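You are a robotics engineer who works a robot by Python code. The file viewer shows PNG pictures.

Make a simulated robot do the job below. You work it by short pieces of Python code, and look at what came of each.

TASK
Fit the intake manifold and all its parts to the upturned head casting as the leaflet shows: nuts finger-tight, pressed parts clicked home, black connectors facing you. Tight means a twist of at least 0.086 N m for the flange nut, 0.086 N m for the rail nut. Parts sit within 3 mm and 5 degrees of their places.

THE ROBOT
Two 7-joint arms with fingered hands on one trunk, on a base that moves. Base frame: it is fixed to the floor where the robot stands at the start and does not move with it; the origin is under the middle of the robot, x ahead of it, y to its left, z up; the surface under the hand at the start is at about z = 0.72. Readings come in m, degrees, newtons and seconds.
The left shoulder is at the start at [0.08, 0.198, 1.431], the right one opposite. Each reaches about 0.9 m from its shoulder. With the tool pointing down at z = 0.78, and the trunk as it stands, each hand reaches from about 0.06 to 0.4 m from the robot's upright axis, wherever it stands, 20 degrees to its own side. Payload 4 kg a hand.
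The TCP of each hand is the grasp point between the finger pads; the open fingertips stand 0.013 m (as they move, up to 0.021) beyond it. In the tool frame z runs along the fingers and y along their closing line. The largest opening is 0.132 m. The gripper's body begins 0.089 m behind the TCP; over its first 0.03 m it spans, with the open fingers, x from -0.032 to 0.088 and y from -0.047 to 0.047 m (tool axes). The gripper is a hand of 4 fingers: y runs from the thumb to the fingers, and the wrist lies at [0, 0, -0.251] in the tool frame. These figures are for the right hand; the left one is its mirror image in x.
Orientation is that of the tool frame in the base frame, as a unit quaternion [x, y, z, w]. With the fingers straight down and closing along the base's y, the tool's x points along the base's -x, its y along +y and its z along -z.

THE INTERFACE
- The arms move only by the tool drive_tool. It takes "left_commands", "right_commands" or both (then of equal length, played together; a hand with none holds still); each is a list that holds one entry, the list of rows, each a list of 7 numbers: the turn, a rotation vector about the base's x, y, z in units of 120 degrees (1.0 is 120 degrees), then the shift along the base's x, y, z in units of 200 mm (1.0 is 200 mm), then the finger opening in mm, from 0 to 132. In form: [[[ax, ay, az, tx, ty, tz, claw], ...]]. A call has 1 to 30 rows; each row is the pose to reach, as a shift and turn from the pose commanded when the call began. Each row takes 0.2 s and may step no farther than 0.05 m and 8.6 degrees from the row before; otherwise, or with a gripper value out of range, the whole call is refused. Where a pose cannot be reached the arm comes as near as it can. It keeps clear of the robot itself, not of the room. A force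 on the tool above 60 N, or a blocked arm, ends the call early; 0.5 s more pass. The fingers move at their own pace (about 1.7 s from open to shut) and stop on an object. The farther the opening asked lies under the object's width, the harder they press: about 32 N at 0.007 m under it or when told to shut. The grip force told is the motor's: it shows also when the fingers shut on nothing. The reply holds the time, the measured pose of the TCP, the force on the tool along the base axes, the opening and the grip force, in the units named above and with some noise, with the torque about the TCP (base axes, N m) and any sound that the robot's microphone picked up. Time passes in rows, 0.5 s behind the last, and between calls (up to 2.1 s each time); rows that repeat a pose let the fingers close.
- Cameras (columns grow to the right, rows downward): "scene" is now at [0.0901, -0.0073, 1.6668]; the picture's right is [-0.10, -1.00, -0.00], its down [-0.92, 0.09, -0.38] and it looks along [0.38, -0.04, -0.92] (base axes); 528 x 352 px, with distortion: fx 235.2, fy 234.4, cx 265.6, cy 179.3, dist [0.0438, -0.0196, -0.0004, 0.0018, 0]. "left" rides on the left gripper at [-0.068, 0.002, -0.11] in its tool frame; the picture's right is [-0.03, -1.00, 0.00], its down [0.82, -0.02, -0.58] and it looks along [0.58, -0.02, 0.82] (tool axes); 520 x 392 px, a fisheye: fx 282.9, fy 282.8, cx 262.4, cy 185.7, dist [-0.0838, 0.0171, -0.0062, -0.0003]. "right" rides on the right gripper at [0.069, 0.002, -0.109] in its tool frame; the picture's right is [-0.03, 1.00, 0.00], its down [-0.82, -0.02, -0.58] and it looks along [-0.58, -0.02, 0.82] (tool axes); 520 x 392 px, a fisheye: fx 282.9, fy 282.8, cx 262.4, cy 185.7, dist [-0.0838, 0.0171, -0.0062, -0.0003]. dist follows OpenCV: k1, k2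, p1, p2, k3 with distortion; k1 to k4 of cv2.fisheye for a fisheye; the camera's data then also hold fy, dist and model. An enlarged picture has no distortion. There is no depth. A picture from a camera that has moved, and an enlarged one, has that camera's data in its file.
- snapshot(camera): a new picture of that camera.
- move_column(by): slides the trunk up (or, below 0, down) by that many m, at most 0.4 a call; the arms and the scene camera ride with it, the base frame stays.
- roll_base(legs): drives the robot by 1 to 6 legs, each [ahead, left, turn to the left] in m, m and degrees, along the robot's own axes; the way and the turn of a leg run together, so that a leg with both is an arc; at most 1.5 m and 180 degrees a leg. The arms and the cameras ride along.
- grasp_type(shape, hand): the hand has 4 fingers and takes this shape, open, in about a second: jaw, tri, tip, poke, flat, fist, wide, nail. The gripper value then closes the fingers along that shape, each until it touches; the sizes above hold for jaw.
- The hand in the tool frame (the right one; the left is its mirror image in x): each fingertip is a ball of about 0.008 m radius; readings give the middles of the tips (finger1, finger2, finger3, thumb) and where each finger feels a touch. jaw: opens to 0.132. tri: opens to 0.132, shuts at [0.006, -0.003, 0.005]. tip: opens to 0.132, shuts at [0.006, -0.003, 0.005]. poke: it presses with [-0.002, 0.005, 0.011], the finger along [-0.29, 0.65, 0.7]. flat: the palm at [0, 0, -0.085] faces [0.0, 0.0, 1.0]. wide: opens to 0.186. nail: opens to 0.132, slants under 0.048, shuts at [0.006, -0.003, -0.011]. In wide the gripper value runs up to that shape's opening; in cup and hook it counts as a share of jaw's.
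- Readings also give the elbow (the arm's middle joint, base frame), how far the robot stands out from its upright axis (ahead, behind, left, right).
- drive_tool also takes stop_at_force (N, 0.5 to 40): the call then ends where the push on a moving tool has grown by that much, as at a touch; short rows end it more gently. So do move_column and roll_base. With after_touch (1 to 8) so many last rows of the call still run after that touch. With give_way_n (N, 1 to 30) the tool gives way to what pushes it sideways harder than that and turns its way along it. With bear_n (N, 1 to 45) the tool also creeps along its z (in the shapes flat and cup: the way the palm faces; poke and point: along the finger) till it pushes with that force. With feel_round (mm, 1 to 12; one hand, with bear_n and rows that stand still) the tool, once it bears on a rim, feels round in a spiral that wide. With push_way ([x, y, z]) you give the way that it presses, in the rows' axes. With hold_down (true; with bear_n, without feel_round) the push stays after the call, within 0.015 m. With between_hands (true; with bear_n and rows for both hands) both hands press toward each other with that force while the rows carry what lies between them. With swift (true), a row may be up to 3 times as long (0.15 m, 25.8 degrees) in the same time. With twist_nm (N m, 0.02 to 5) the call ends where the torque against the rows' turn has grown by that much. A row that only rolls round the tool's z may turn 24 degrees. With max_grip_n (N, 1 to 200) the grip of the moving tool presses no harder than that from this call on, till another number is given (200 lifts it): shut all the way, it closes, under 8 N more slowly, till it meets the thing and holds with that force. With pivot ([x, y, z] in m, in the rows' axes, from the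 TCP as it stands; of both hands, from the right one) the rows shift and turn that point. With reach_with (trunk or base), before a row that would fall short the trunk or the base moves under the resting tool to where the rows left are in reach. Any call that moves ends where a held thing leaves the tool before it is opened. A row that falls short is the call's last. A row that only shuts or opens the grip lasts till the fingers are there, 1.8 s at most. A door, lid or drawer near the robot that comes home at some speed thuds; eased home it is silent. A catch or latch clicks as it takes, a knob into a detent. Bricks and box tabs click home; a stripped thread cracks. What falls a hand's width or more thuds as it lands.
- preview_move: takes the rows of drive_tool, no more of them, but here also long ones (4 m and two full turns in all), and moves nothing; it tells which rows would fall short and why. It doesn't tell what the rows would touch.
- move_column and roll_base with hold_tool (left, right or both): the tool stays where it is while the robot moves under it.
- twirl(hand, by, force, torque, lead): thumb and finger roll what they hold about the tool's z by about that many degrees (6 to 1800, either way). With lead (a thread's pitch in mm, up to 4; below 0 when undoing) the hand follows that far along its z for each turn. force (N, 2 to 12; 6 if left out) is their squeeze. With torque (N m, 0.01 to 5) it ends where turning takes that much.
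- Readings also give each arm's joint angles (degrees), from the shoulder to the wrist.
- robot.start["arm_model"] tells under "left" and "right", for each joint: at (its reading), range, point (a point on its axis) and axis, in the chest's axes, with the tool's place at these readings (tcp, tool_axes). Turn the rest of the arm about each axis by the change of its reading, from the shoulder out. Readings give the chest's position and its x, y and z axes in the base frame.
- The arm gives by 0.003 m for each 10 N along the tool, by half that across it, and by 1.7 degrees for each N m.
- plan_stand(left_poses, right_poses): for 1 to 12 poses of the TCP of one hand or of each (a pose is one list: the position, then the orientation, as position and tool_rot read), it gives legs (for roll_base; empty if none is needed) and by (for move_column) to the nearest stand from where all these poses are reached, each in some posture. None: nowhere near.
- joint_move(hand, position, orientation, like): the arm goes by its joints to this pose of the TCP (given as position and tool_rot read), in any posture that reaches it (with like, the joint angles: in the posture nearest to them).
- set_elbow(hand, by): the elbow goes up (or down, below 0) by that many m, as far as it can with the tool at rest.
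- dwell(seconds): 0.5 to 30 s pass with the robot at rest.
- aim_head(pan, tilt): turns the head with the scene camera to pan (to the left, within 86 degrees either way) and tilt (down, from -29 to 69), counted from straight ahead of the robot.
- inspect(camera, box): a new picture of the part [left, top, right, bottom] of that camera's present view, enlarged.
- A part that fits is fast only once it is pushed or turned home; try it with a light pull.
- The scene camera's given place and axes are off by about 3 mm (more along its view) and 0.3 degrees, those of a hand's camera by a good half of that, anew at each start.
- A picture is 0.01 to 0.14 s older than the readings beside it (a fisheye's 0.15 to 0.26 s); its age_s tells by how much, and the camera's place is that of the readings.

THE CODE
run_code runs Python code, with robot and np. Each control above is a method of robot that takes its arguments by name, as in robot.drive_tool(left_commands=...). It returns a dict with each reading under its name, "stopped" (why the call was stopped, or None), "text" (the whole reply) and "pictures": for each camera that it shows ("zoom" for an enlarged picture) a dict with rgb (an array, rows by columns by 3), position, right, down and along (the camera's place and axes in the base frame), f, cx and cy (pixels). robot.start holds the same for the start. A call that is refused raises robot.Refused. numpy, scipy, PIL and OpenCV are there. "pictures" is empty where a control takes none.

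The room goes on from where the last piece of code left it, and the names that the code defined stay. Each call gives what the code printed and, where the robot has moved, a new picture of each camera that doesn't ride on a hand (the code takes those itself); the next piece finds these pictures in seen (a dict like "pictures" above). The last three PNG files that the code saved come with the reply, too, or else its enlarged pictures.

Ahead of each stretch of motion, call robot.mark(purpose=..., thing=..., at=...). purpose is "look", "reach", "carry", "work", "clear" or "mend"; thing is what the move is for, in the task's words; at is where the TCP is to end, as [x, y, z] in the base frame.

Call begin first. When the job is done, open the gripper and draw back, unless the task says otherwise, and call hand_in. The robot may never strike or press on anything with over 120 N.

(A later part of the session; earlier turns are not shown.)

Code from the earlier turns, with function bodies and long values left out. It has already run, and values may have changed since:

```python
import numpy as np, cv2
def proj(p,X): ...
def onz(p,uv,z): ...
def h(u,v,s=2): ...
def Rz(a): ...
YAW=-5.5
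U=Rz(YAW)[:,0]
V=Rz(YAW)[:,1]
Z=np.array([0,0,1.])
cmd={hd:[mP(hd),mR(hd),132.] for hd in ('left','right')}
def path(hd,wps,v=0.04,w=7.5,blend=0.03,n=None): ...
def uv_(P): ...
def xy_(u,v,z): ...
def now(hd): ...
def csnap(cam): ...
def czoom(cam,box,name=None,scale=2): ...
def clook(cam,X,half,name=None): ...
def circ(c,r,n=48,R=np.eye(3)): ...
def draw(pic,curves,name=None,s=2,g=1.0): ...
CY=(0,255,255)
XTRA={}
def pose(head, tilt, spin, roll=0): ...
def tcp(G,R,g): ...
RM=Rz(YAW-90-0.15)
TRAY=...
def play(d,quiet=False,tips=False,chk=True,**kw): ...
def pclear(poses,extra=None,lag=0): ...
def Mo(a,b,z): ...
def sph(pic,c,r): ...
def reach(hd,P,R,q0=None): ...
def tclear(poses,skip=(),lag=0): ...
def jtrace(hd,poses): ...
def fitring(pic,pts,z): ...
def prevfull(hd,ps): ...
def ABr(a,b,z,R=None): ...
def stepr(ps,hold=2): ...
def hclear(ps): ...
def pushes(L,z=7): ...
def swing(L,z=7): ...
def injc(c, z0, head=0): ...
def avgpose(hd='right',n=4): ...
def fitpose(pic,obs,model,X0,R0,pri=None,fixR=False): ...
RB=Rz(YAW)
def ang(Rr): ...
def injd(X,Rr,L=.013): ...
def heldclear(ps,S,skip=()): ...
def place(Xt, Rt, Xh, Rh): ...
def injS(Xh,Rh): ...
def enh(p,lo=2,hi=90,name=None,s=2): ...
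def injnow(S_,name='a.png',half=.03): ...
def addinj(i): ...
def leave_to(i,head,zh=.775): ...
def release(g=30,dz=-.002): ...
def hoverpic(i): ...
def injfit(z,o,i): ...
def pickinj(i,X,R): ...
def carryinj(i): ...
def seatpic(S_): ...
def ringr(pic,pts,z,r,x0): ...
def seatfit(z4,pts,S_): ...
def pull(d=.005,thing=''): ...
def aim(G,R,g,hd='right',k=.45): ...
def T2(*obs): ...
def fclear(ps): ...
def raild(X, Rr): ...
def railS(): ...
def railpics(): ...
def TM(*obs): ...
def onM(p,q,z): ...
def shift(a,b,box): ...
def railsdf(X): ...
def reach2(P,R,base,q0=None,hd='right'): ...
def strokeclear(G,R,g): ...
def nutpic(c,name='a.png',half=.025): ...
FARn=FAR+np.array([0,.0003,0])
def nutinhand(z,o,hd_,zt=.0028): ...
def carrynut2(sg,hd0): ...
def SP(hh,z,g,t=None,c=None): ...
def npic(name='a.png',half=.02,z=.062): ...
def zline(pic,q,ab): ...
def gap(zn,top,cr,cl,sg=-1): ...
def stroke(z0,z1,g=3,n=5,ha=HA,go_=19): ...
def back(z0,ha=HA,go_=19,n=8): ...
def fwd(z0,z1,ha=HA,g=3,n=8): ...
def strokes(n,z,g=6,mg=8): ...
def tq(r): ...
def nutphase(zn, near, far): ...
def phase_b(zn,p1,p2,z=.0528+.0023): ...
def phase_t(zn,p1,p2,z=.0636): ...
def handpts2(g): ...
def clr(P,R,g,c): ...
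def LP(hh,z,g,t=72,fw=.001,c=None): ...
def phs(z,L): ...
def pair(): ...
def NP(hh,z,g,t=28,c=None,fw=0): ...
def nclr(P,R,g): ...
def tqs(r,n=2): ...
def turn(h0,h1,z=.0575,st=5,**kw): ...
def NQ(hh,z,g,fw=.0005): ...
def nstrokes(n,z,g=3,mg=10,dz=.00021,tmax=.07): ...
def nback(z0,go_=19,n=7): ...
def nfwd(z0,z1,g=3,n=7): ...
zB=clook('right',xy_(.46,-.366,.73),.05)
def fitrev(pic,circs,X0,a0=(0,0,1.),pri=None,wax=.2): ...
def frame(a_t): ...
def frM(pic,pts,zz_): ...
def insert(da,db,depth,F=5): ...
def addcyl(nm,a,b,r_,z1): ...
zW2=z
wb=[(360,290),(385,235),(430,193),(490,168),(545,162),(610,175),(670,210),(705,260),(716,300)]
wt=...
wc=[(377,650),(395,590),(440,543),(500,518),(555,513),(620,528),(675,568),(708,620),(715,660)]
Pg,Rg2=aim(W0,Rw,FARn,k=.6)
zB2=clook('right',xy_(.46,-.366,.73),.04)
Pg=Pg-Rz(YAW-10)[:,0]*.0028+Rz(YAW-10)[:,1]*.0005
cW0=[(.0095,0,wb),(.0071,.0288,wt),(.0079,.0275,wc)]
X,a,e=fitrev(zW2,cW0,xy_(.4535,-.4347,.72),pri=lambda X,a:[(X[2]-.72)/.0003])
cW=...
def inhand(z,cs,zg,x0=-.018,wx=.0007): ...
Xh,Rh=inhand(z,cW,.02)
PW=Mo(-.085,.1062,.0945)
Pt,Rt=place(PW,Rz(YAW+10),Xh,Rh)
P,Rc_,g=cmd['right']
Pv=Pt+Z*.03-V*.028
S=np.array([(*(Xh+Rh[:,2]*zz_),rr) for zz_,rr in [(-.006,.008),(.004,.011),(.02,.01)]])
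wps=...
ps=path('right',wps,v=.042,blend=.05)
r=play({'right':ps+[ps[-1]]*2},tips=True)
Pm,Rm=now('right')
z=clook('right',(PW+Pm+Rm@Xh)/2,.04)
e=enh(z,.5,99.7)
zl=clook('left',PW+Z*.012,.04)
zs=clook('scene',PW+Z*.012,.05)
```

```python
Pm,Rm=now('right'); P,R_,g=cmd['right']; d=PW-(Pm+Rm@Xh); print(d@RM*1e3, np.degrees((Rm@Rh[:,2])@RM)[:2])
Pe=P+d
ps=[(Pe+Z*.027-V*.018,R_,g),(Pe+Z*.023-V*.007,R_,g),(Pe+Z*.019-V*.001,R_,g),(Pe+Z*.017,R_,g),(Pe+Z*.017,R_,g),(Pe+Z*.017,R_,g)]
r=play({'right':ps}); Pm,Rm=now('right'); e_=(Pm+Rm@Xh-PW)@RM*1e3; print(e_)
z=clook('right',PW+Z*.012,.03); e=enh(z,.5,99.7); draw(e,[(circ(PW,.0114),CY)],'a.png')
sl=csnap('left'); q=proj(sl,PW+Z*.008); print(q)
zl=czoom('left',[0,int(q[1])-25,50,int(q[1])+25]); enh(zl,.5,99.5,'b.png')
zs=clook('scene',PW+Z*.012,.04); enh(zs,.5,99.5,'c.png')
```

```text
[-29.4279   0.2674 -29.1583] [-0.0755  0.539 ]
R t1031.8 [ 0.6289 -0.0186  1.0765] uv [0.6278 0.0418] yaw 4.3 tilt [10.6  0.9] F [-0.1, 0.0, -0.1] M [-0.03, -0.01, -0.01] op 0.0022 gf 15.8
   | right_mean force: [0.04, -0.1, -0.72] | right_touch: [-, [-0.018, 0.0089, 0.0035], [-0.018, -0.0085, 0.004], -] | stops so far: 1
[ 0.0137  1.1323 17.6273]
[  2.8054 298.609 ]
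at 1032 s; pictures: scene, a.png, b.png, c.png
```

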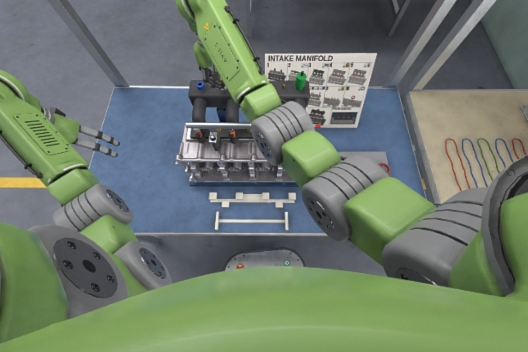

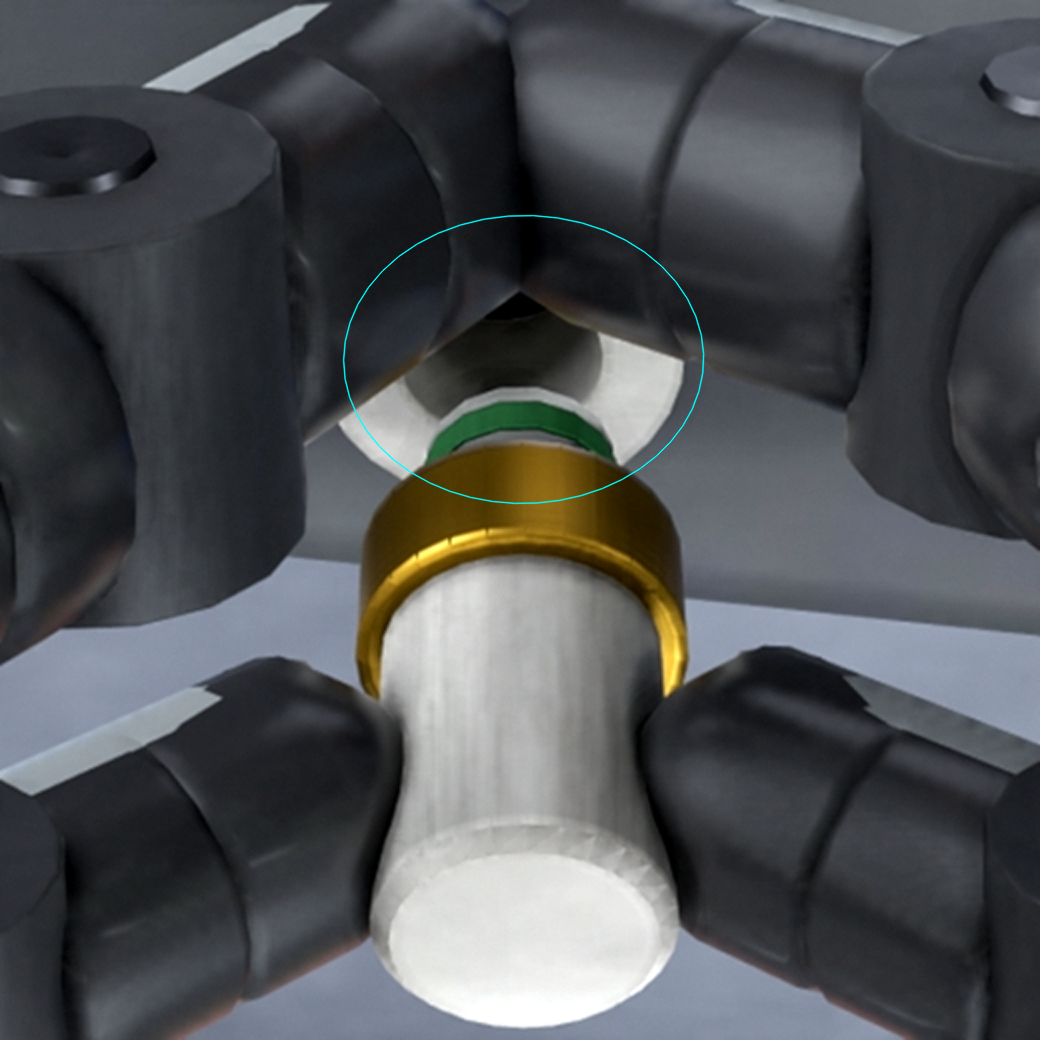

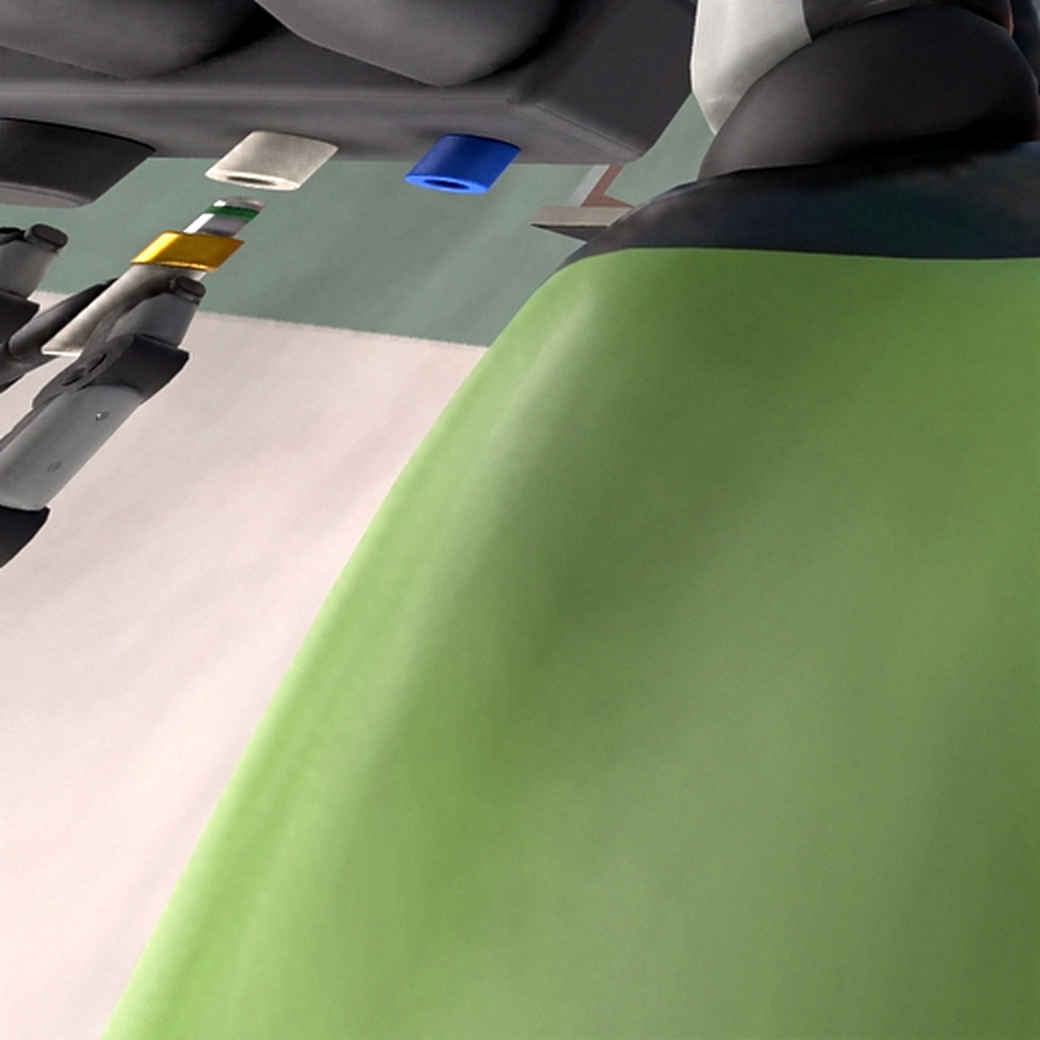

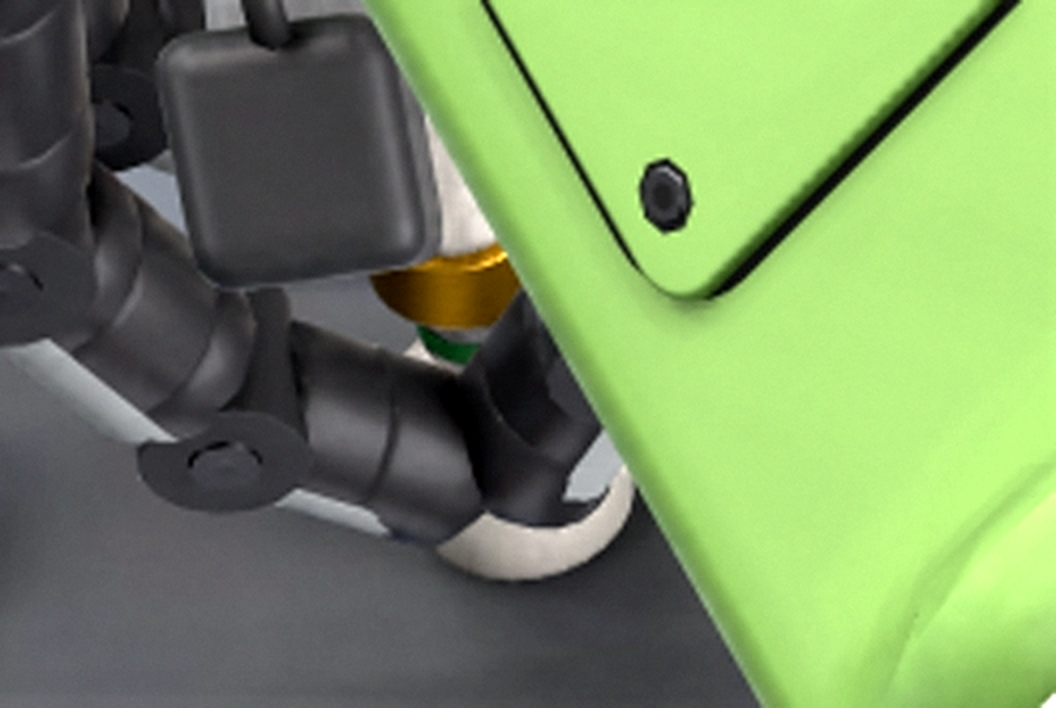

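```python
print(frM(z,[(340,424),(365,455),(400,478),(628,465),(660,428),(680,390),(684,360)],.0945),frM(z,[(405,378),(418,402),(440,420),(585,402),(600,370),(602,345),(597,330)],.0945))
print('stem tip',(Pm+Rm@(Xh-Rh[:,2]*.011)-Mo(0,0,0))@RM*1e3)
ab=(-.085,.1062)
for q in [(253,181),(292,141),(240,202),(203,236),(172,265)]: print(q,zline(zl,q,ab))
```

```text
(array([-83.7, 106.5,  94.5]), np.float64(11.48), np.float64(0.03)) (array([-83.6, 105.8,  94.5]), np.float64(6.37), np.float64(0.02))
stem tip [-84.975  107.2664 101.1275]
(253, 181) [-0.95  1.26 94.91]
(292, 141) [-0.32  0.43 82.33]
(240, 202) [ -2.21   2.91 100.87]
(203, 236) [ -2.19   2.88 110.61]
(172, 265) [ -2.24   2.94 118.41]
at 1032 s; pictures: none, as the robot has not moved
```

```python
robot.mark(purpose='work',thing='white sensor',at=Pe.tolist())
P,R_,g=cmd['right']; P1=P+RM@np.array([.0013,-.0013,0])
r=play({'right':[(P1-Z*d,R_,g) for d in (.001,.004,.008,.012,.016,.019,.022,.022)]},stop_at_force=10,tips=True); Pm,Rm=now('right'); print((Pm+Rm@Xh-PW)@RM*1e3)
zl=czoom('left',[0,int(q[1]*0+273),50,323]); enh(zl,.5,99.5,'b.png')
z=clook('right',PW+Z*.012,.03); e=enh(z,.5,99.7,'a.png')
```

```text
R t1033.9 [ 0.6295 -0.0178  1.0614] uv [0.6283 0.0426] yaw 4.2 tilt [11.  1.] F [-1.0, -0.6, 3.2] M [-0.02, 0.0, -0.02] op 0.0022 gf 16.6
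   tips [[0.0183, 0.005, 0.0055], [-0.0188, 0.0107, 0.004], [-0.0181, -0.0113, 0.0034], [0.0187, -0.0042, 0.0053]]
   | right_touch: [-, [-0.0185, 0.0091, 0.0038], [-0.0181, -0.0058, 0.0032], -] | stops so far: 1 | stopped in row 8 (right hand): the force on the tool changed by as much as was asked; the commanded pose now lies on the row's line, as far along as the tool got
[-0.7936  1.7412  2.6672]
at 1036 s; pictures: scene, b.png, a.png
```

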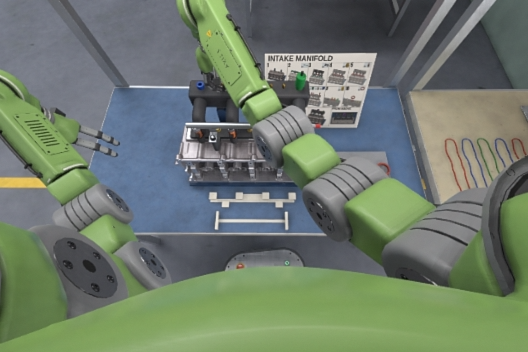

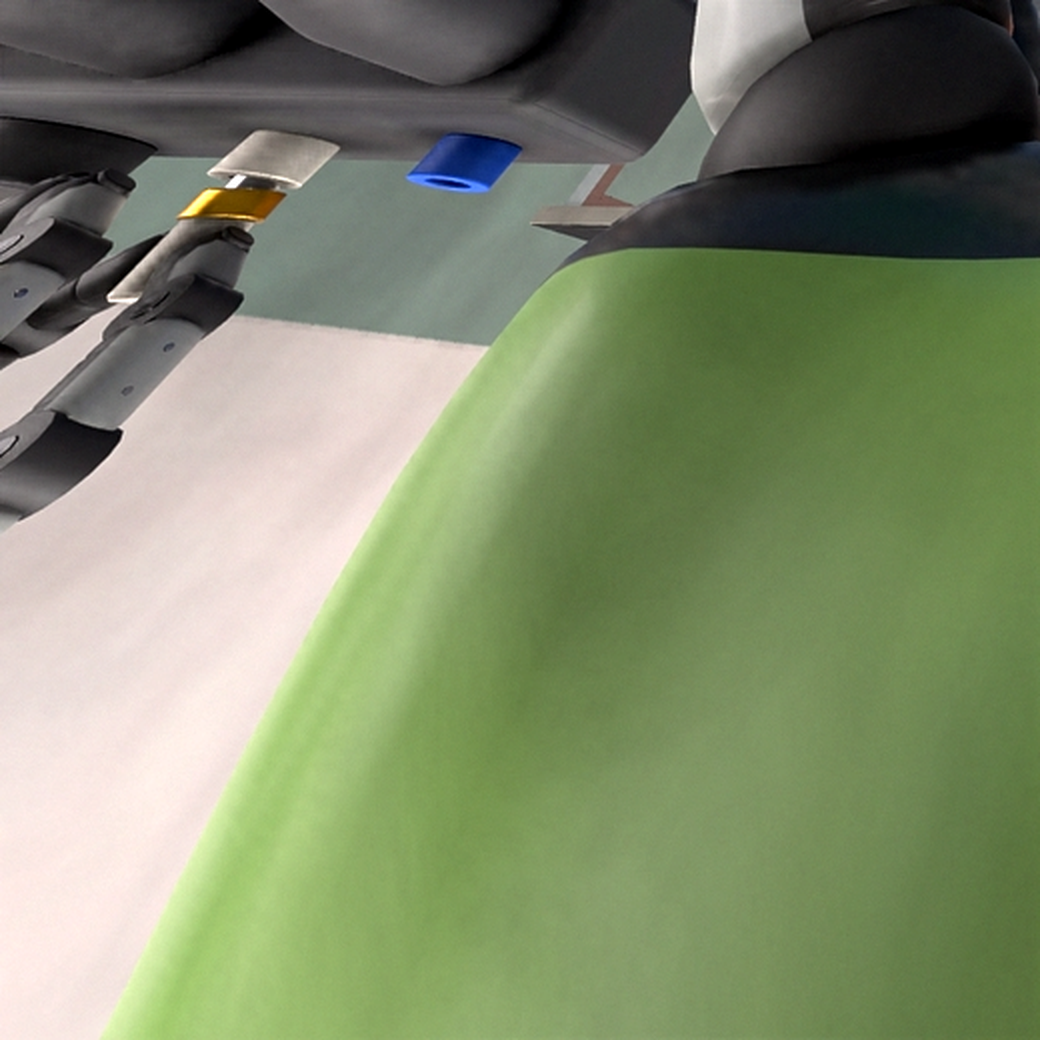

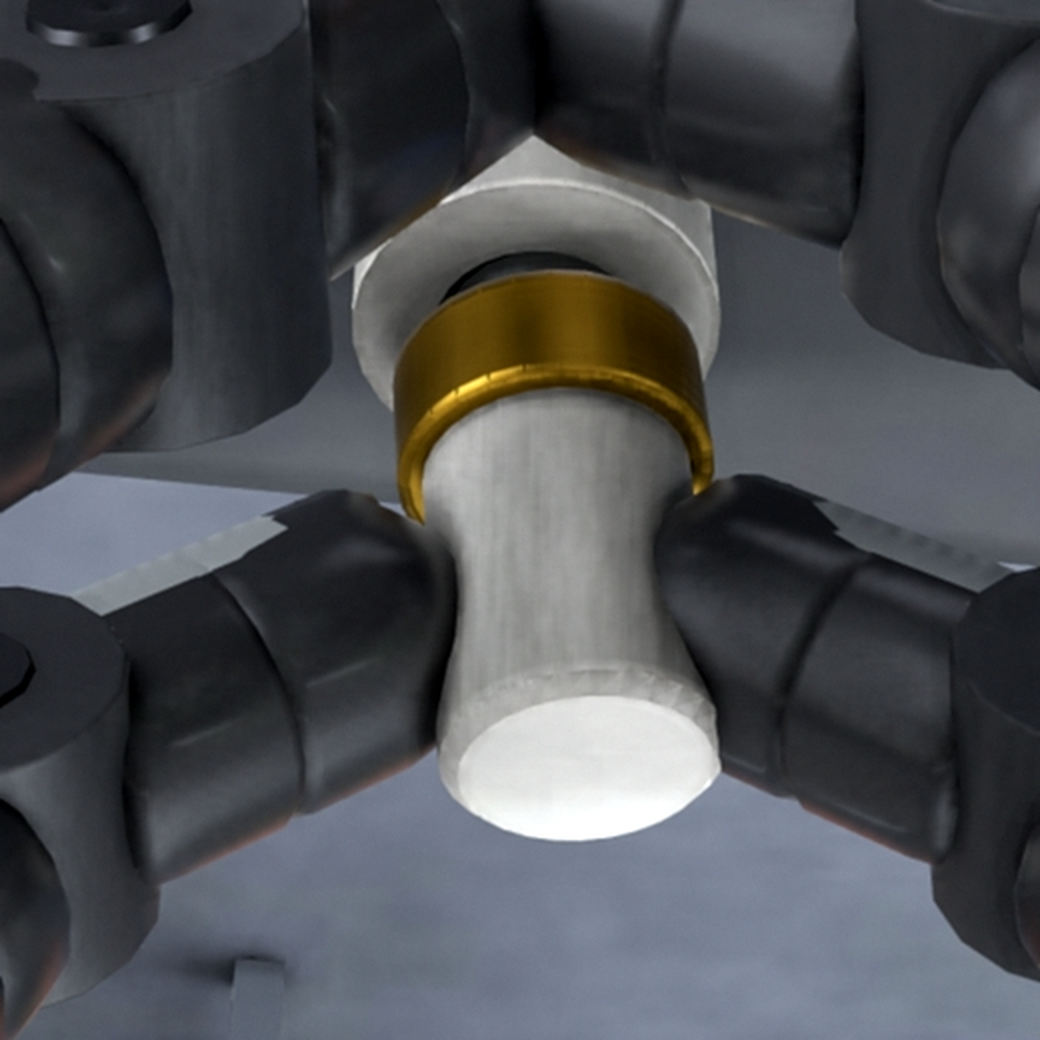

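```python
print(cmd['right'][0]-now('right')[0])
P,R_,g=cmd['right']; P1=P+RM@np.array([.0016,-.0012,0])
r=play({'right':[(P1,R_,g),(P1-Z*.0005,R_,g)]+[(P1-Z*d,R_,g) for d in (.002,.004,.006,.008,.008)]},stop_at_force=12,tips=True); Pm,Rm=now('right'); print((Pm+Rm@Xh-PW)@RM*1e3)
z=clook('right',PW+Z*.012,.03); e=enh(z,.5,99.7,'a.png')
```

```text
[-0.0001 -0.0001  0.0001]
R t1039.8 [ 0.6291 -0.0203  1.0586] uv [0.6282 0.0401] yaw 4.2 tilt [11.4  1.2] F [-1.5, -1.2, 8.3] M [-0.01, -0.14, -0.01] op 0.0023 gf 15.7
   tips [[0.0183, 0.005, 0.0055], [-0.0181, 0.0124, 0.0042], [-0.0181, -0.0113, 0.0034], [0.0187, -0.0042, 0.0053]]
   | right_touch: [-, [-0.0182, 0.0098, 0.004], [-0.018, -0.0059, 0.0028], -] | heard: snap | stops so far: 1
[ 1.6491  1.612  -0.1092]
at 1040 s; pictures: scene, a.png
```

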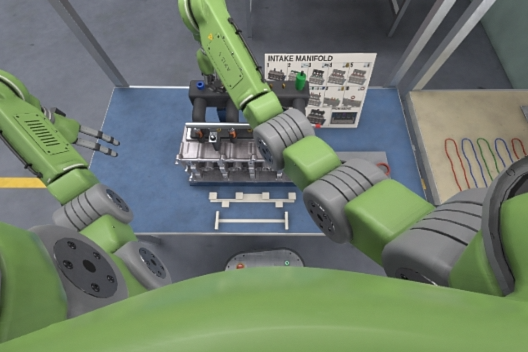

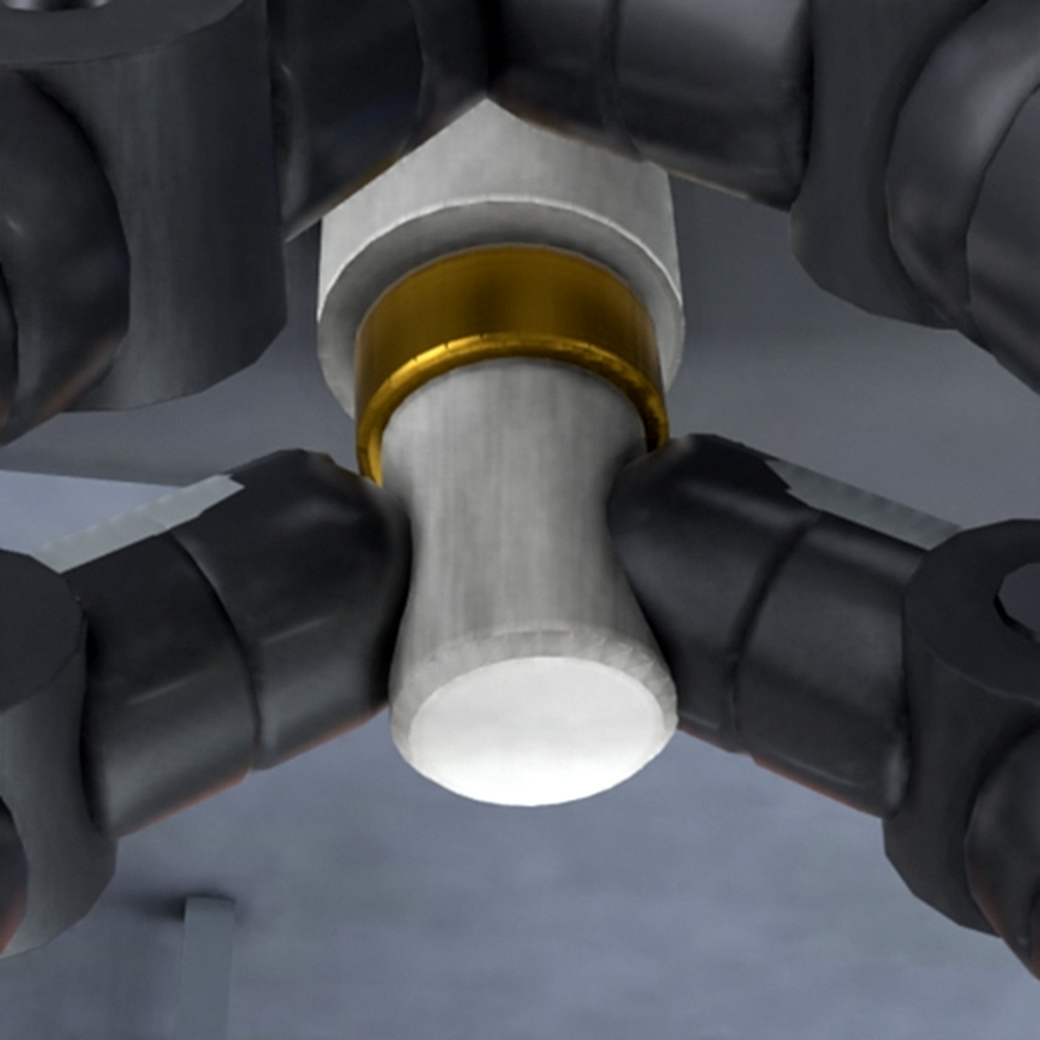

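```python
F=pull(.008,'white sensor'); Pm,Rm=now('right'); print(F,(Pm+Rm@Xh-PW)@RM*1e3)
zl=czoom('left',[0,273,50,323]); enh(zl,.5,99.5,'b.png')
for nm,q in [('top near R',(287,603)),('top near L',(441,547)),('top far L',(415,678)),('top far R',(272,724)),('conn top near R',(318,487)),('conn top near L',(421,445))]: print(nm,uv_(onz(zB,h(*q),.7385)))
for nm,q in [('bot near R',(237,585)),('bot far R',(230,695))]: print(nm,uv_(onz(zB,h(*q),.7205)))
print(T2((zB,(318,487)),(zB2,(402,275))),T2((zB,(421,445)),(zB2,(593,243))),T2((zB,(283,477)),(zB2,(358,212))),T2((zB,(441,547)),(zB2,(618,410))))
```

```text
R t1041.3 [ 0.629  -0.0189  1.0606] uv [0.6279 0.0414] yaw 4.3 tilt [10.8  1.1] F [0.3, 1.8, -3.4] M [-0.01, 0.06, -0.01] op 0.0021 gf 16.2
   | right_mean force: [-1.14, 0.97, -1.55] | right_touch: [-, [-0.0181, 0.0109, 0.0041], [-0.0174, -0.0064, 0.0036], -] | stops so far: 1
-1.55 [0.3378 1.3435 1.802 ]
top near R [ 0.4409 -0.3773  0.7385]
top near L [ 0.4411 -0.3534  0.7385]
top far L [ 0.4638 -0.3533  0.7385]
top far R [ 0.4631 -0.3777  0.7385]
conn top near R [ 0.4238 -0.3744  0.7385]
conn top near L [ 0.4237 -0.3596  0.7385]
bot near R [ 0.4419 -0.3771  0.7205]
bot far R [ 0.4636 -0.377   0.7205]
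(array([ 0.4234, -0.375 ,  0.7394]), [0.06, 0.06]) (array([ 0.423 , -0.361 ,  0.7403]), [0.2, 0.2]) (array([ 0.4231, -0.3754,  0.7295]), [0.05, 0.05]) (array([ 0.4401, -0.3552,  0.7406]), [0.32, 0.32])
at 1041 s; pictures: scene, b.png
```

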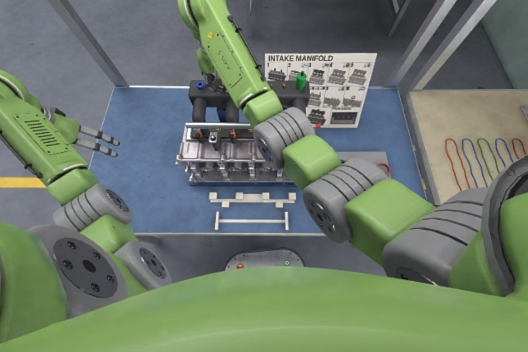

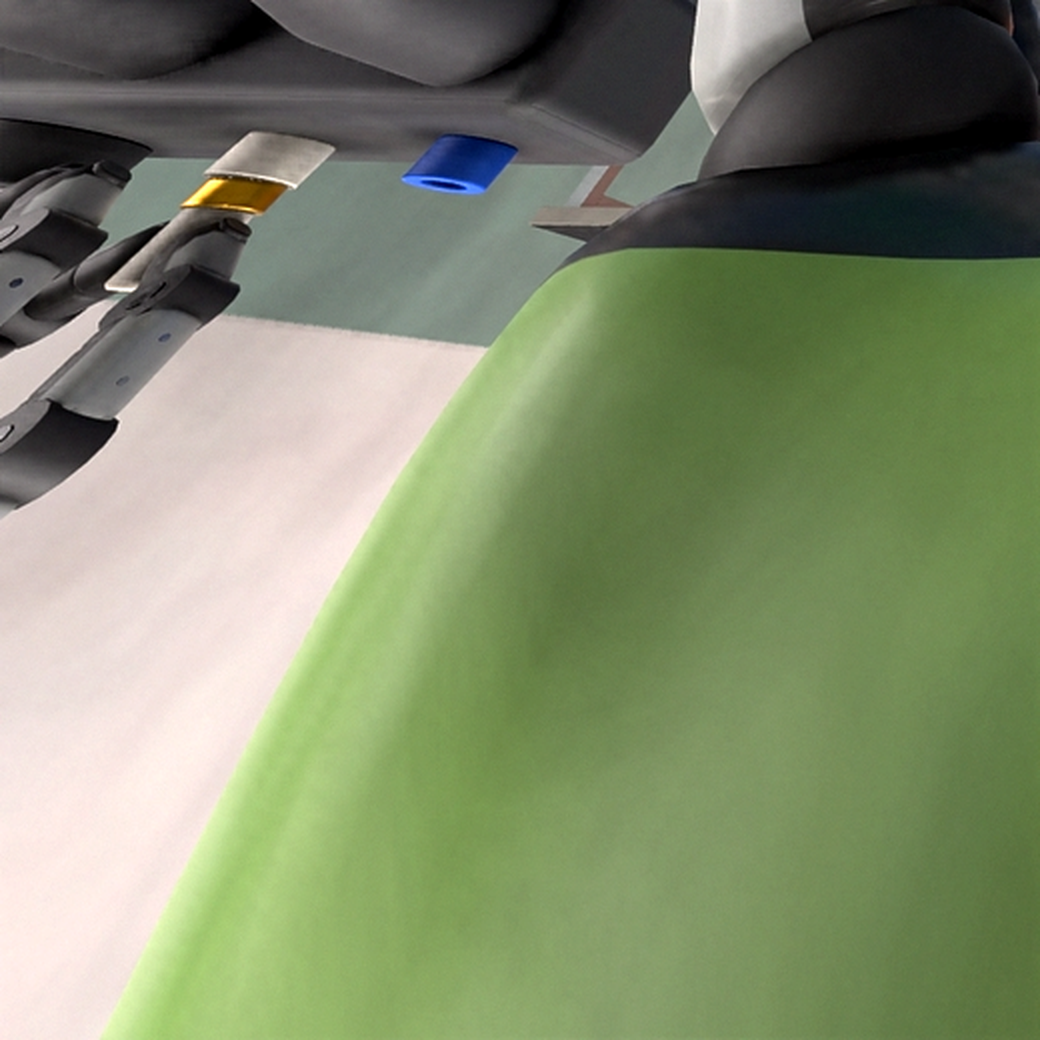

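```python
P,R_,g=cmd['right']; r=play({'right':[(P+Z*.002,R_,g)]*3}); print(r['right_mean force'])
q0=np.array(r['right_joint angles']); print(q0,r['chest position'])
for t in (4,6,8):
    for zz_ in (.11,.127,.14):
        R=pose(0,t,0); print(t,zz_,reach('right',tcp(Mo(-.155,.1035,zz_),R,FARn),R,q0))
```

```text
R t1042.0 [ 0.6293 -0.0198  1.0605] uv [0.6283 0.0406] yaw 4.2 tilt [10.6  1. ] F [-0.2, -0.2, -5.5] M [-0.01, 0.1, -0.02] op 0.002 gf 15.9
   | right_mean force: [-1.39, 0.25, -5.22] | right_touch: [-, [-0.0182, 0.0095, 0.0046], [-0.0174, -0.0062, 0.0039], -] | stops so far: 1
[-1.39, 0.25, -5.22]
[-27.4  45.6  16.9  50.8 129.2 129.5  65.1] [-0.0127, -0.0908, 1.3858]
4 0.11 (array([-32.,  83., -12.,  19., 145., 104.,  95.]), np.float64(4.0))
4 0.127 (array([-32.,  85., -12.,  19., 144., 106.,  94.]), np.float64(2.8))
4 0.14 (array([-32.,  86., -12.,  19., 143., 108.,  93.]), np.float64(2.2))
6 0.11 (array([-32.,  80.,  -9.,  21., 143., 105.,  95.]), np.float64(0.0))
6 0.127 (array([-32.,  77.,  -6.,  24., 140., 111.,  92.]), np.float64(0.0))
6 0.14 (array([-32.,  77.,  -5.,  26., 139., 114.,  90.]), np.float64(0.0))
8 0.11 (array([-33.,  70.,  -2.,  29., 139., 111.,  92.]), np.float64(0.0))
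8 0.127 (array([-33.,  70.,  -1.,  31., 137., 115.,  90.]), np.float64(0.0))
8 0.14 (array([-33.,  71.,   0.,  31., 136., 117.,  88.]), np.float64(0.0))
at 1042 s; pictures: scene
```

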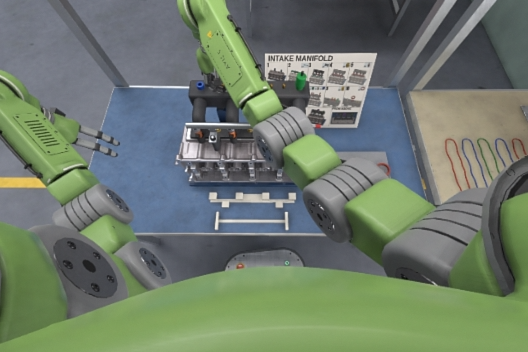

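```python
addcyl('whiteb',-.0845,.1062,.0095,.124)
P,R_,g=cmd['right']; P=P-Z*.003
B0=xy_(.450,-.366,.7355); Rb=pose(0,7,0)
pre=[(P,R_,g),(P,R_,30),(P+Z*.012,R_,32),(P+Z*.028,R_,32)]
hov=tcp(B0+Z*.035,Rb,FARn)
sv=list(cmd['right']); cmd['right']=list(pre[-1])
wps=[(P+Z*.048-V*.012-U*.015,pose(9,14,0),32),(xy_(.56,-.08,1.125),pose(7,22,0),34),(xy_(.48,-.25,1.105),pose(3,27,0),36),(xy_(.43,-.37,.98),pose(0,19,0),38),(hov+Z*.05,Rb,38),(hov,Rb,38)]
ps=path('right',wps,v=.045,blend=.05); cmd['right']=sv
allp=pre+ps
print(len(allp),pclear(allp[2:],XTRA),pclear(allp[6:],XTRA),min(fclear(allp)),tclear(allp)); print(np.round(jtrace('right',allp)[::3]))
assert pclear(allp[6:],XTRA)[0]>15 and min(fclear(allp))>15
robot.mark(purpose='clear',thing='white sensor',at=pre[-1][0].tolist())
r=play({'right':pre[:2]},quiet=True); print(r['right_force'],r['right_opening'])
robot.mark(purpose='reach',thing='blue sensor',at=tcp(B0,Rb,FARn).tolist())
r=play({'right':allp[2:]+[allp[-1]]*2})
print(cmd['right'][0]-now('right')[0])
z=clook('right',B0-Z*.005,.04); enh(z,.5,99.5,'a.png')
zs=clook('scene',Mo(-.12,.105,.1),.06); enh(zs,.5,99.5,'b.png')
```

```text
22 (6.3, (0, 'whiteb', 12)) (29.0, (7, 'rail', 0)) 32.2 (24.2, 21, 'blue')
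[[-27.  45.  17.  51. 130. 129.  65.   0.]
 [-27.  46.  20.  50. 126. 134.  62.   0.]
 [-24.  16.  46.  71. 109. 152.  44.   0.]
 [-13. -10.  58.  92. 108. 155.  33.   0.]
 [  5. -23.  51. 111. 120. 150.  27.   0.]
 [ 21. -25.  38. 112. 136. 135.  26.   0.]
 [ 22. -21.  30.  95. 144. 117.  35.   0.]
 [ 21. -15.  24.  80. 152.  99.  44.   0.]]
[0.7, -0.1, -0.3] 0.0306
R t1048.4 [ 0.3956 -0.4069  0.7744] uv [ 0.4328 -0.3671] yaw -5.5 tilt [ 6.7 -0.5] F [0.1, 0.4, 0.1] M [0.0, -0.05, 0.01] op 0.0376 gf 0.0
   | right_mean force: [0.28, 0.05, -0.14] | stops so far: 1
[-0.0011  0.0009 -0.0011]
at 1048 s; pictures: scene, a.png, b.png
```

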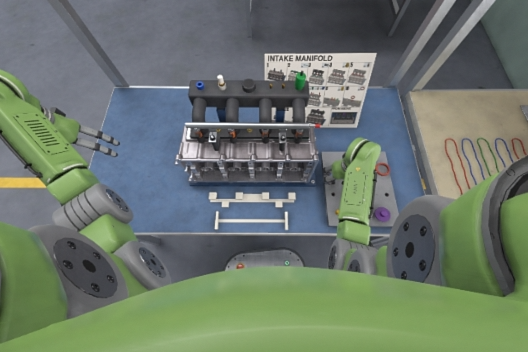

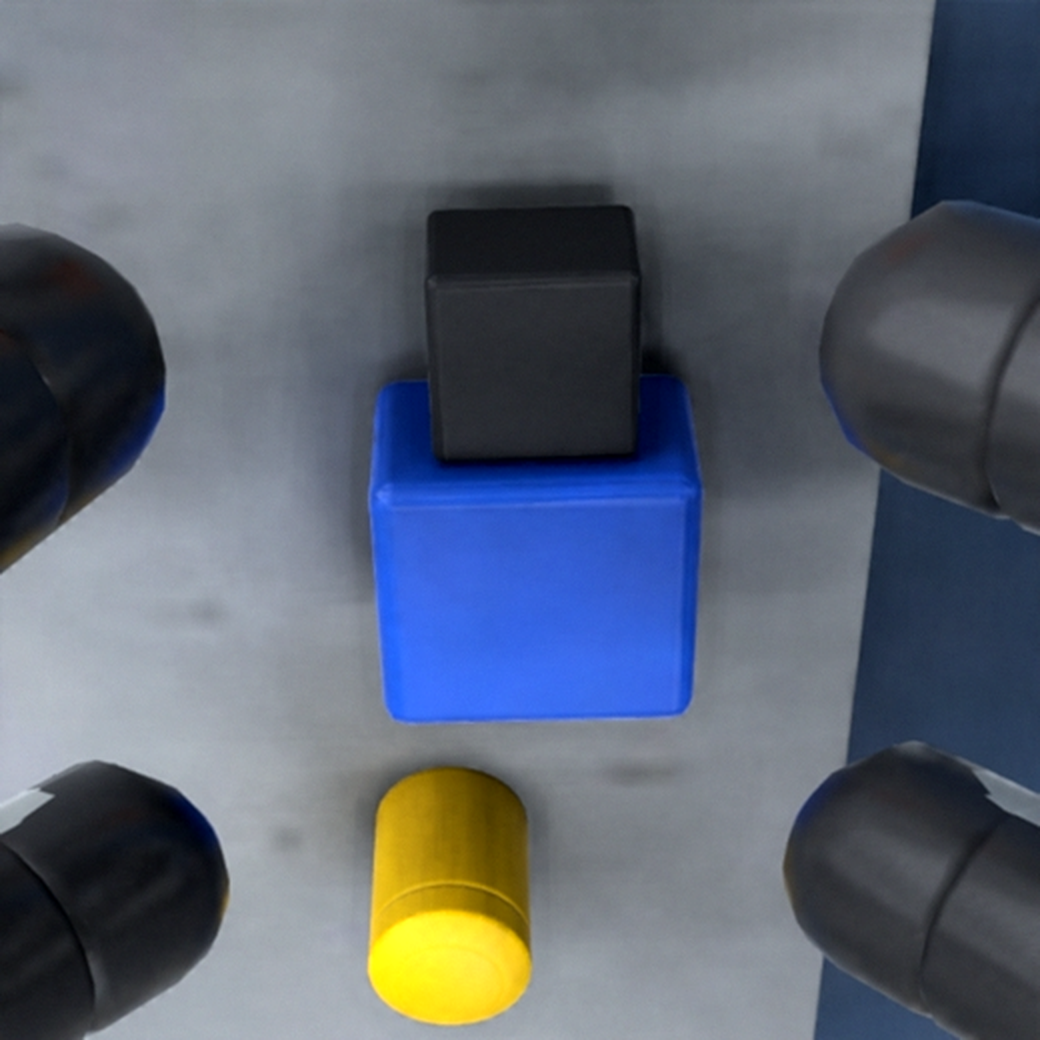

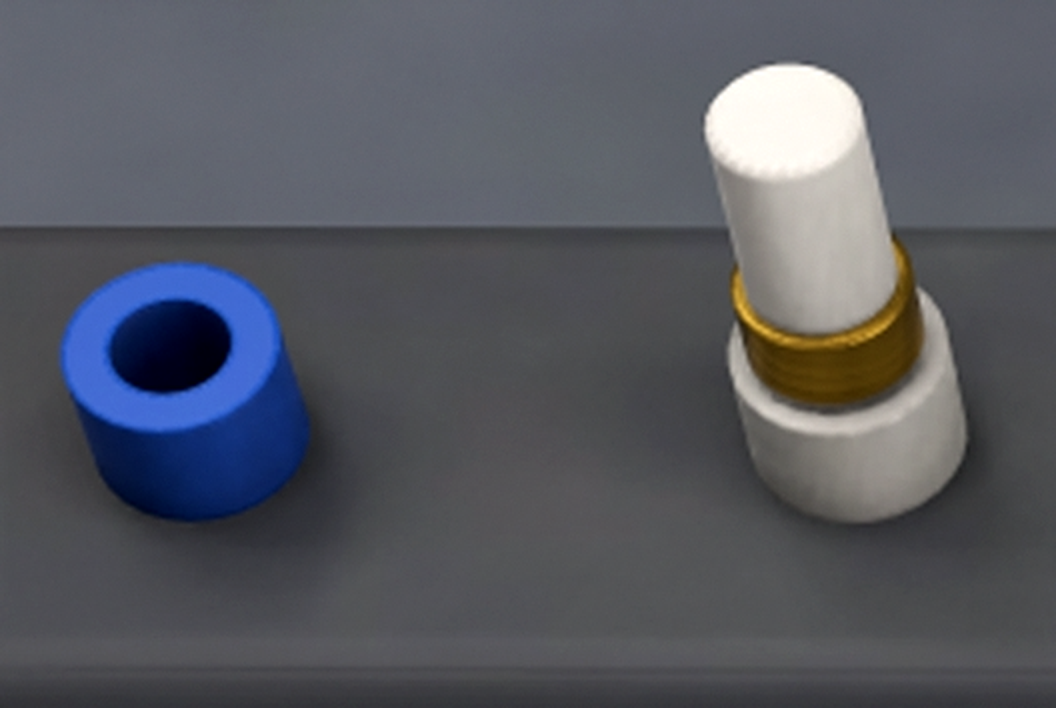

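```python
zB3=z
for q in [(378,383),(690,377)]: print('bot',uv_(onz(z,h(*q),.720)))
for zz_ in (.738,.740):
    print(zz_,[uv_(onz(z,h(*q),zz_)).tolist() for q in [(371,495),(702,487),(388,722),(691,714)]])
for zz_ in (.734,.736):
    print('conn',zz_,[uv_(onz(z,h(*q),zz_)).tolist() for q in [(426,280),(641,274),(436,461),(637,455)]])
print(T2((zB,(318,487)),(z,(428,281))),T2((zB,(287,603)),(z,(376,498))),T2((zB,(272,724)),(z,(390,721))),T2((zB,(415,678)),(z,(688,713))))
cb=[(378,808),(395,783),(420,771),(450,767),(480,772),(510,788),(526,815)]; ct=[(368,965),(385,928),(420,912),(450,909),(485,914),(520,938),(532,968),(515,1003),(485,1020),(450,1025),(410,1018),(380,995)]
print(fitring(z,cb,.720)); 
for zz_ in (.737,.739,.741): print(fitring(z,ct,zz_))
```

```text
bot [ 0.4434 -0.3779  0.72  ]
bot [ 0.4435 -0.3518  0.72  ]
0.738 [[0.4427871828427993, -0.37776858198950336, 0.738], [0.44279273603841196, -0.35220949051671896, 0.738], [0.4653094309427291, -0.37779587998786013, 0.738], [0.46519204866006014, -0.35223458455580176, 0.738]]
0.74 [[0.4415028838200575, -0.3776063727676506, 0.74], [0.4415083568224492, -0.35241637793994324, 0.74], [0.46369989006926937, -0.3776332765579573, 0.74], [0.4635842028940643, -0.3524411095981626, 0.74]]
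conn 0.734 [[0.4269079734114455, -0.37283865695519114, 0.734], [0.4268718381244513, -0.35701874288088337, 0.734], [0.442370037778718, -0.37278725830747933, 0.734], [0.44227368992523225, -0.35701107149225575, 0.734]]
conn 0.736 [[0.4258825993655638, -0.3727501952919666, 0.736], [0.4258469712569084, -0.3571523222862662, 0.736], [0.4411276452788259, -0.3726995180521341, 0.736], [0.4410326497196854, -0.35714475856973593, 0.736]]
(array([ 0.4253, -0.3727,  0.736 ]), [0.62, 0.62]) (array([ 0.4412, -0.3775,  0.7395]), [0.77, 0.77]) (array([ 0.4635, -0.3777,  0.7391]), [0.66, 0.66]) (array([ 0.4645, -0.3526,  0.7381]), [0.43, 0.43])
(array([ 0.4931, -0.3738,  0.72  ]), np.float64(0.007564130746940116), np.float64(2.473919320156604e-05))
(array([ 0.4962, -0.3739,  0.737 ]), np.float64(0.007850023446148187), np.float64(4.1659234981833784e-05))
(array([ 0.4941, -0.3738,  0.739 ]), np.float64(0.007737417761763282), np.float64(4.110911430918289e-05))
(array([ 0.4921, -0.3737,  0.741 ]), np.float64(0.0076248078932601784), np.float64(4.055815110627983e-05))
at 1048 s; pictures: none, as the robot has not moved
```

```python
for t in (3,5,6.5):
    R=pose(0,t,0); Pt=tcp(Mo(-.155,.104,.108),R,FARn)
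    wps=[(hov+Z*.05,Rb),(xy_(.43,-.36,.99),pose(0,19,0)),(xy_(.48,-.23,1.11),pose(0,27,0)),(xy_(.56,-.04,1.13),pose(0,21,0)),(Pt+Z*.04-V*.03,pose(0,t+2,0)),(Pt+Z*.017,R),(Pt,R)]
    ps=path('right',wps,v=.045,blend=.04); print(t,len(ps),prevfull('right',ps)[:400])
```

```text
3 20 right hand would fall short: row 19, 20 (row 19: the arm is stretched; short by 0.013 m and 1.0 degrees; no clear posture reaches the last pose from here; it does with the base 0.1 m ahead and 0.0 to the left; it does with the tool turned by [10.0, -12.0, 1.0] degrees about the base axes; with reach_with the robot looks for a place from which the rows are in reach)
right fingertips at the last pos
5 20 right hand would fall short: row 19, 20 (row 19: the arm is stretched; short by 0.005 m and 0.0 degrees; the last pose is in reach with the trunk moved by -0.1 m; with reach_with the robot looks for a place from which the rows are in reach)
right fingertips at the last pose, as now bent (base frame): [[0.619, 0.083, 1.05], [0.655, 0.079, 1.053], [0.649, 0.025, 1.053], [0.613, 0.03, 1.049]]
6.5 20 every row is in reach
right fingertips at the last pose, as now bent (base frame): [[0.619, 0.083, 1.049], [0.655, 0.079, 1.053], [0.649, 0.026, 1.053], [0.613, 0.03, 1.049]]
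at 1048 s; pictures: scene
```

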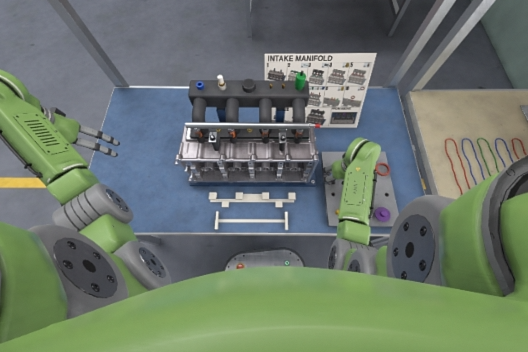

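```python
B0=xy_(.453,-.365,.7340); Rb=pose(0,6,0)
Pg,Rg2=aim(B0,Rb,FARn,k=.6); P0=cmd['right'][0]
ps=[(P0+(Pg+Z*.004-P0)*x,Rg2,38) for x in (.25,.55,.85,1)]
r=play({'right':ps},quiet=True)
r=play({'right':[(Pg+Z*.002,Rg2,38),(Pg,Rg2,38),(Pg,Rg2,38)]},tips=True,stop_at_force=3); Pm,Rm=now('right'); print(uv_(Pm+Rm@FARn))
z=clook('right',B0,.04); e=enh(z,.5,99); draw(e,[(sph(z,Pm+Rm@(np.array(t)+[0,.0007,0]),.008),CY) for t in r['right_fingertips']],'a.png')
```

```text
R t1050.2 [ 0.3956 -0.4049  0.7371] uv [ 0.4325 -0.3651] yaw -5.6 tilt [ 6.3 -0.5] F [0.3, 1.2, 1.0] M [0.0, 0.01, 0.0] op 0.0376 gf 0.1
   tips [[0.019, 0.0278, 0.0053], [-0.0181, 0.0274, 0.005], [-0.018, -0.0267, 0.0054], [0.0191, -0.0262, 0.0046]]
   | stops so far: 1
[ 0.451  -0.3648  0.7341]
at 1050 s; pictures: scene, a.png
```

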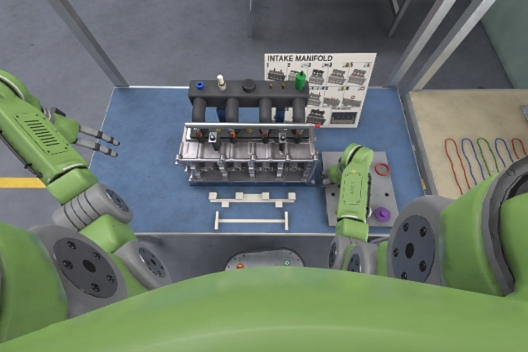

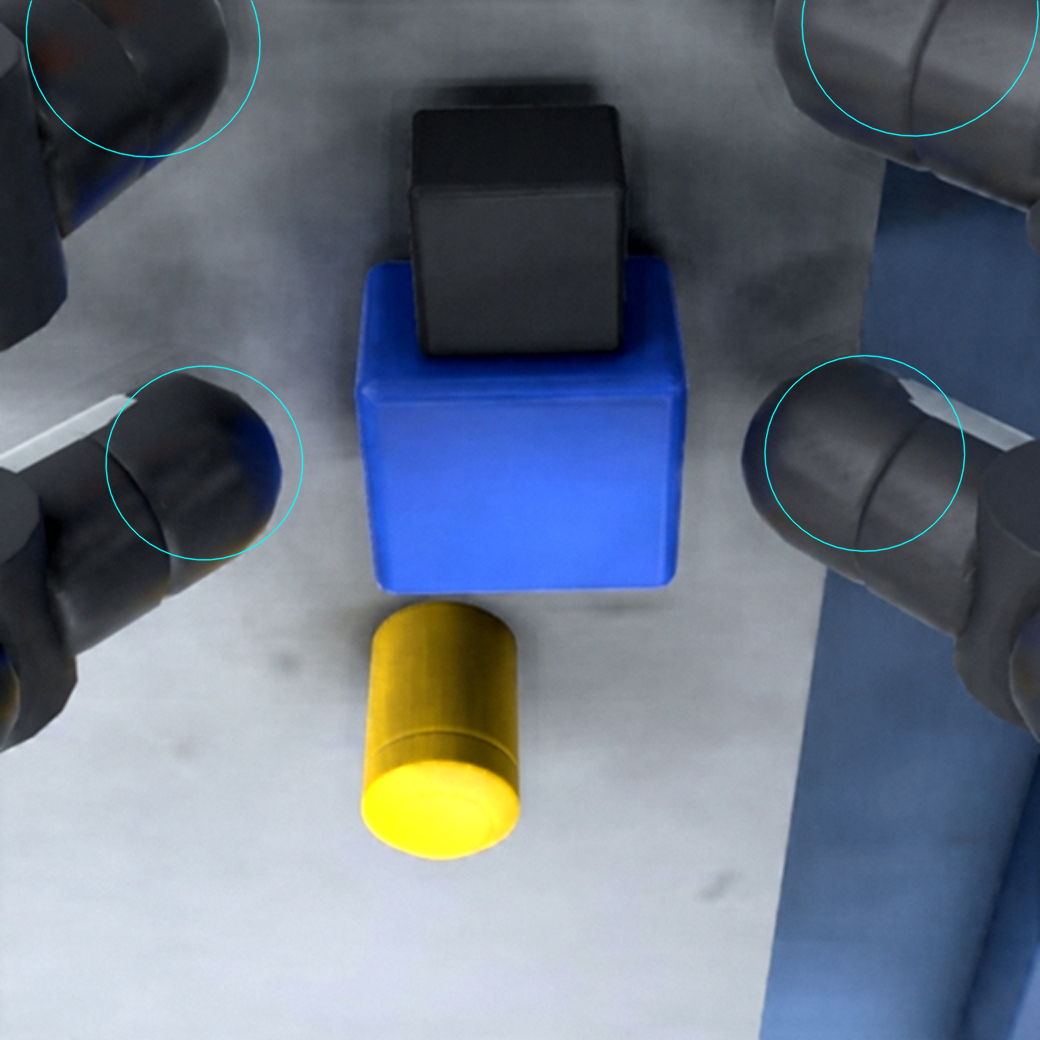

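```python
Pg=Pg+V*.0006-Z*.001
r=play({'right':[(Pg,Rg2,34),(Pg-Z*.0001,Rg2,30),(Pg,Rg2,5),(Pg,Rg2,5)]},tips=True,max_grip_n=14)
robot.mark(purpose='carry',thing='blue sensor',at=tcp(Mo(-.155,.105,.108),pose(0,7,0),FARn).tolist())
r=play({'right':[(Pg+Z*x,Rg2,5) for x in (.004,.012,.024,.04,.05,.05)]},tips=True)
Pm,Rm=now('right'); z=clook('right',Pm+Rm@FARn-Z*.005,.035); enh(z,.5,99,'a.png')
```

```text
R t1052.0 [ 0.396  -0.4048  0.7366] uv [ 0.433 -0.365] yaw -5.6 tilt [ 6.3 -0.5] F [-0.4, 0.0, 0.9] M [0.02, 0.0, -0.01] op 0.0164 gf 14.3
   tips [[0.0173, 0.0042, 0.0004], [-0.0178, 0.0177, 0.0048], [-0.0174, -0.0184, 0.0053], [0.0189, -0.0079, 0.0021]]
   | right_touch: [-, [-0.0183, 0.0129, 0.0046], [-0.0183, -0.0128, 0.0043], -] | stops so far: 1 | stopped in row 3 (right hand): the held thing left the tool; the commanded pose is now the measured one
Traceback (most recent call last):
  File "code367", line 2, in <module>
    r=play({'right':[(Pg,Rg2,34),(Pg-Z*.0001,Rg2,30),(Pg,Rg2,5),(Pg,Rg2,5)]},tips=True,max_grip_n=14)
  File "code82", line 9, in play
    raise Stop(r['stopped'])
Stop: stopped in row 3 (right hand): the held thing left the tool; the commanded pose is now the measured one
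at 1052 s; pictures: scene
```

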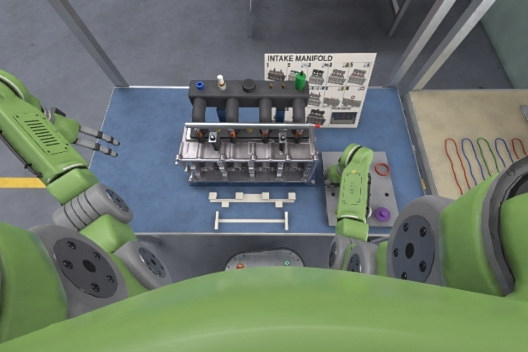

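```python
Pm,Rm=now('right'); z=clook('right',Pm+Rm@FARn-Z*.005,.035); enh(z,.5,99,'a.png'); print(cmd['right'])
```

```text
[array([ 0.396 , -0.4048,  0.7366]), array([[-0.9891,  0.0972,  0.1102],
       [ 0.0969,  0.9953, -0.0084],
       [-0.1105,  0.0023, -0.9939]]), 5]
at 1055 s; pictures: a.png
```

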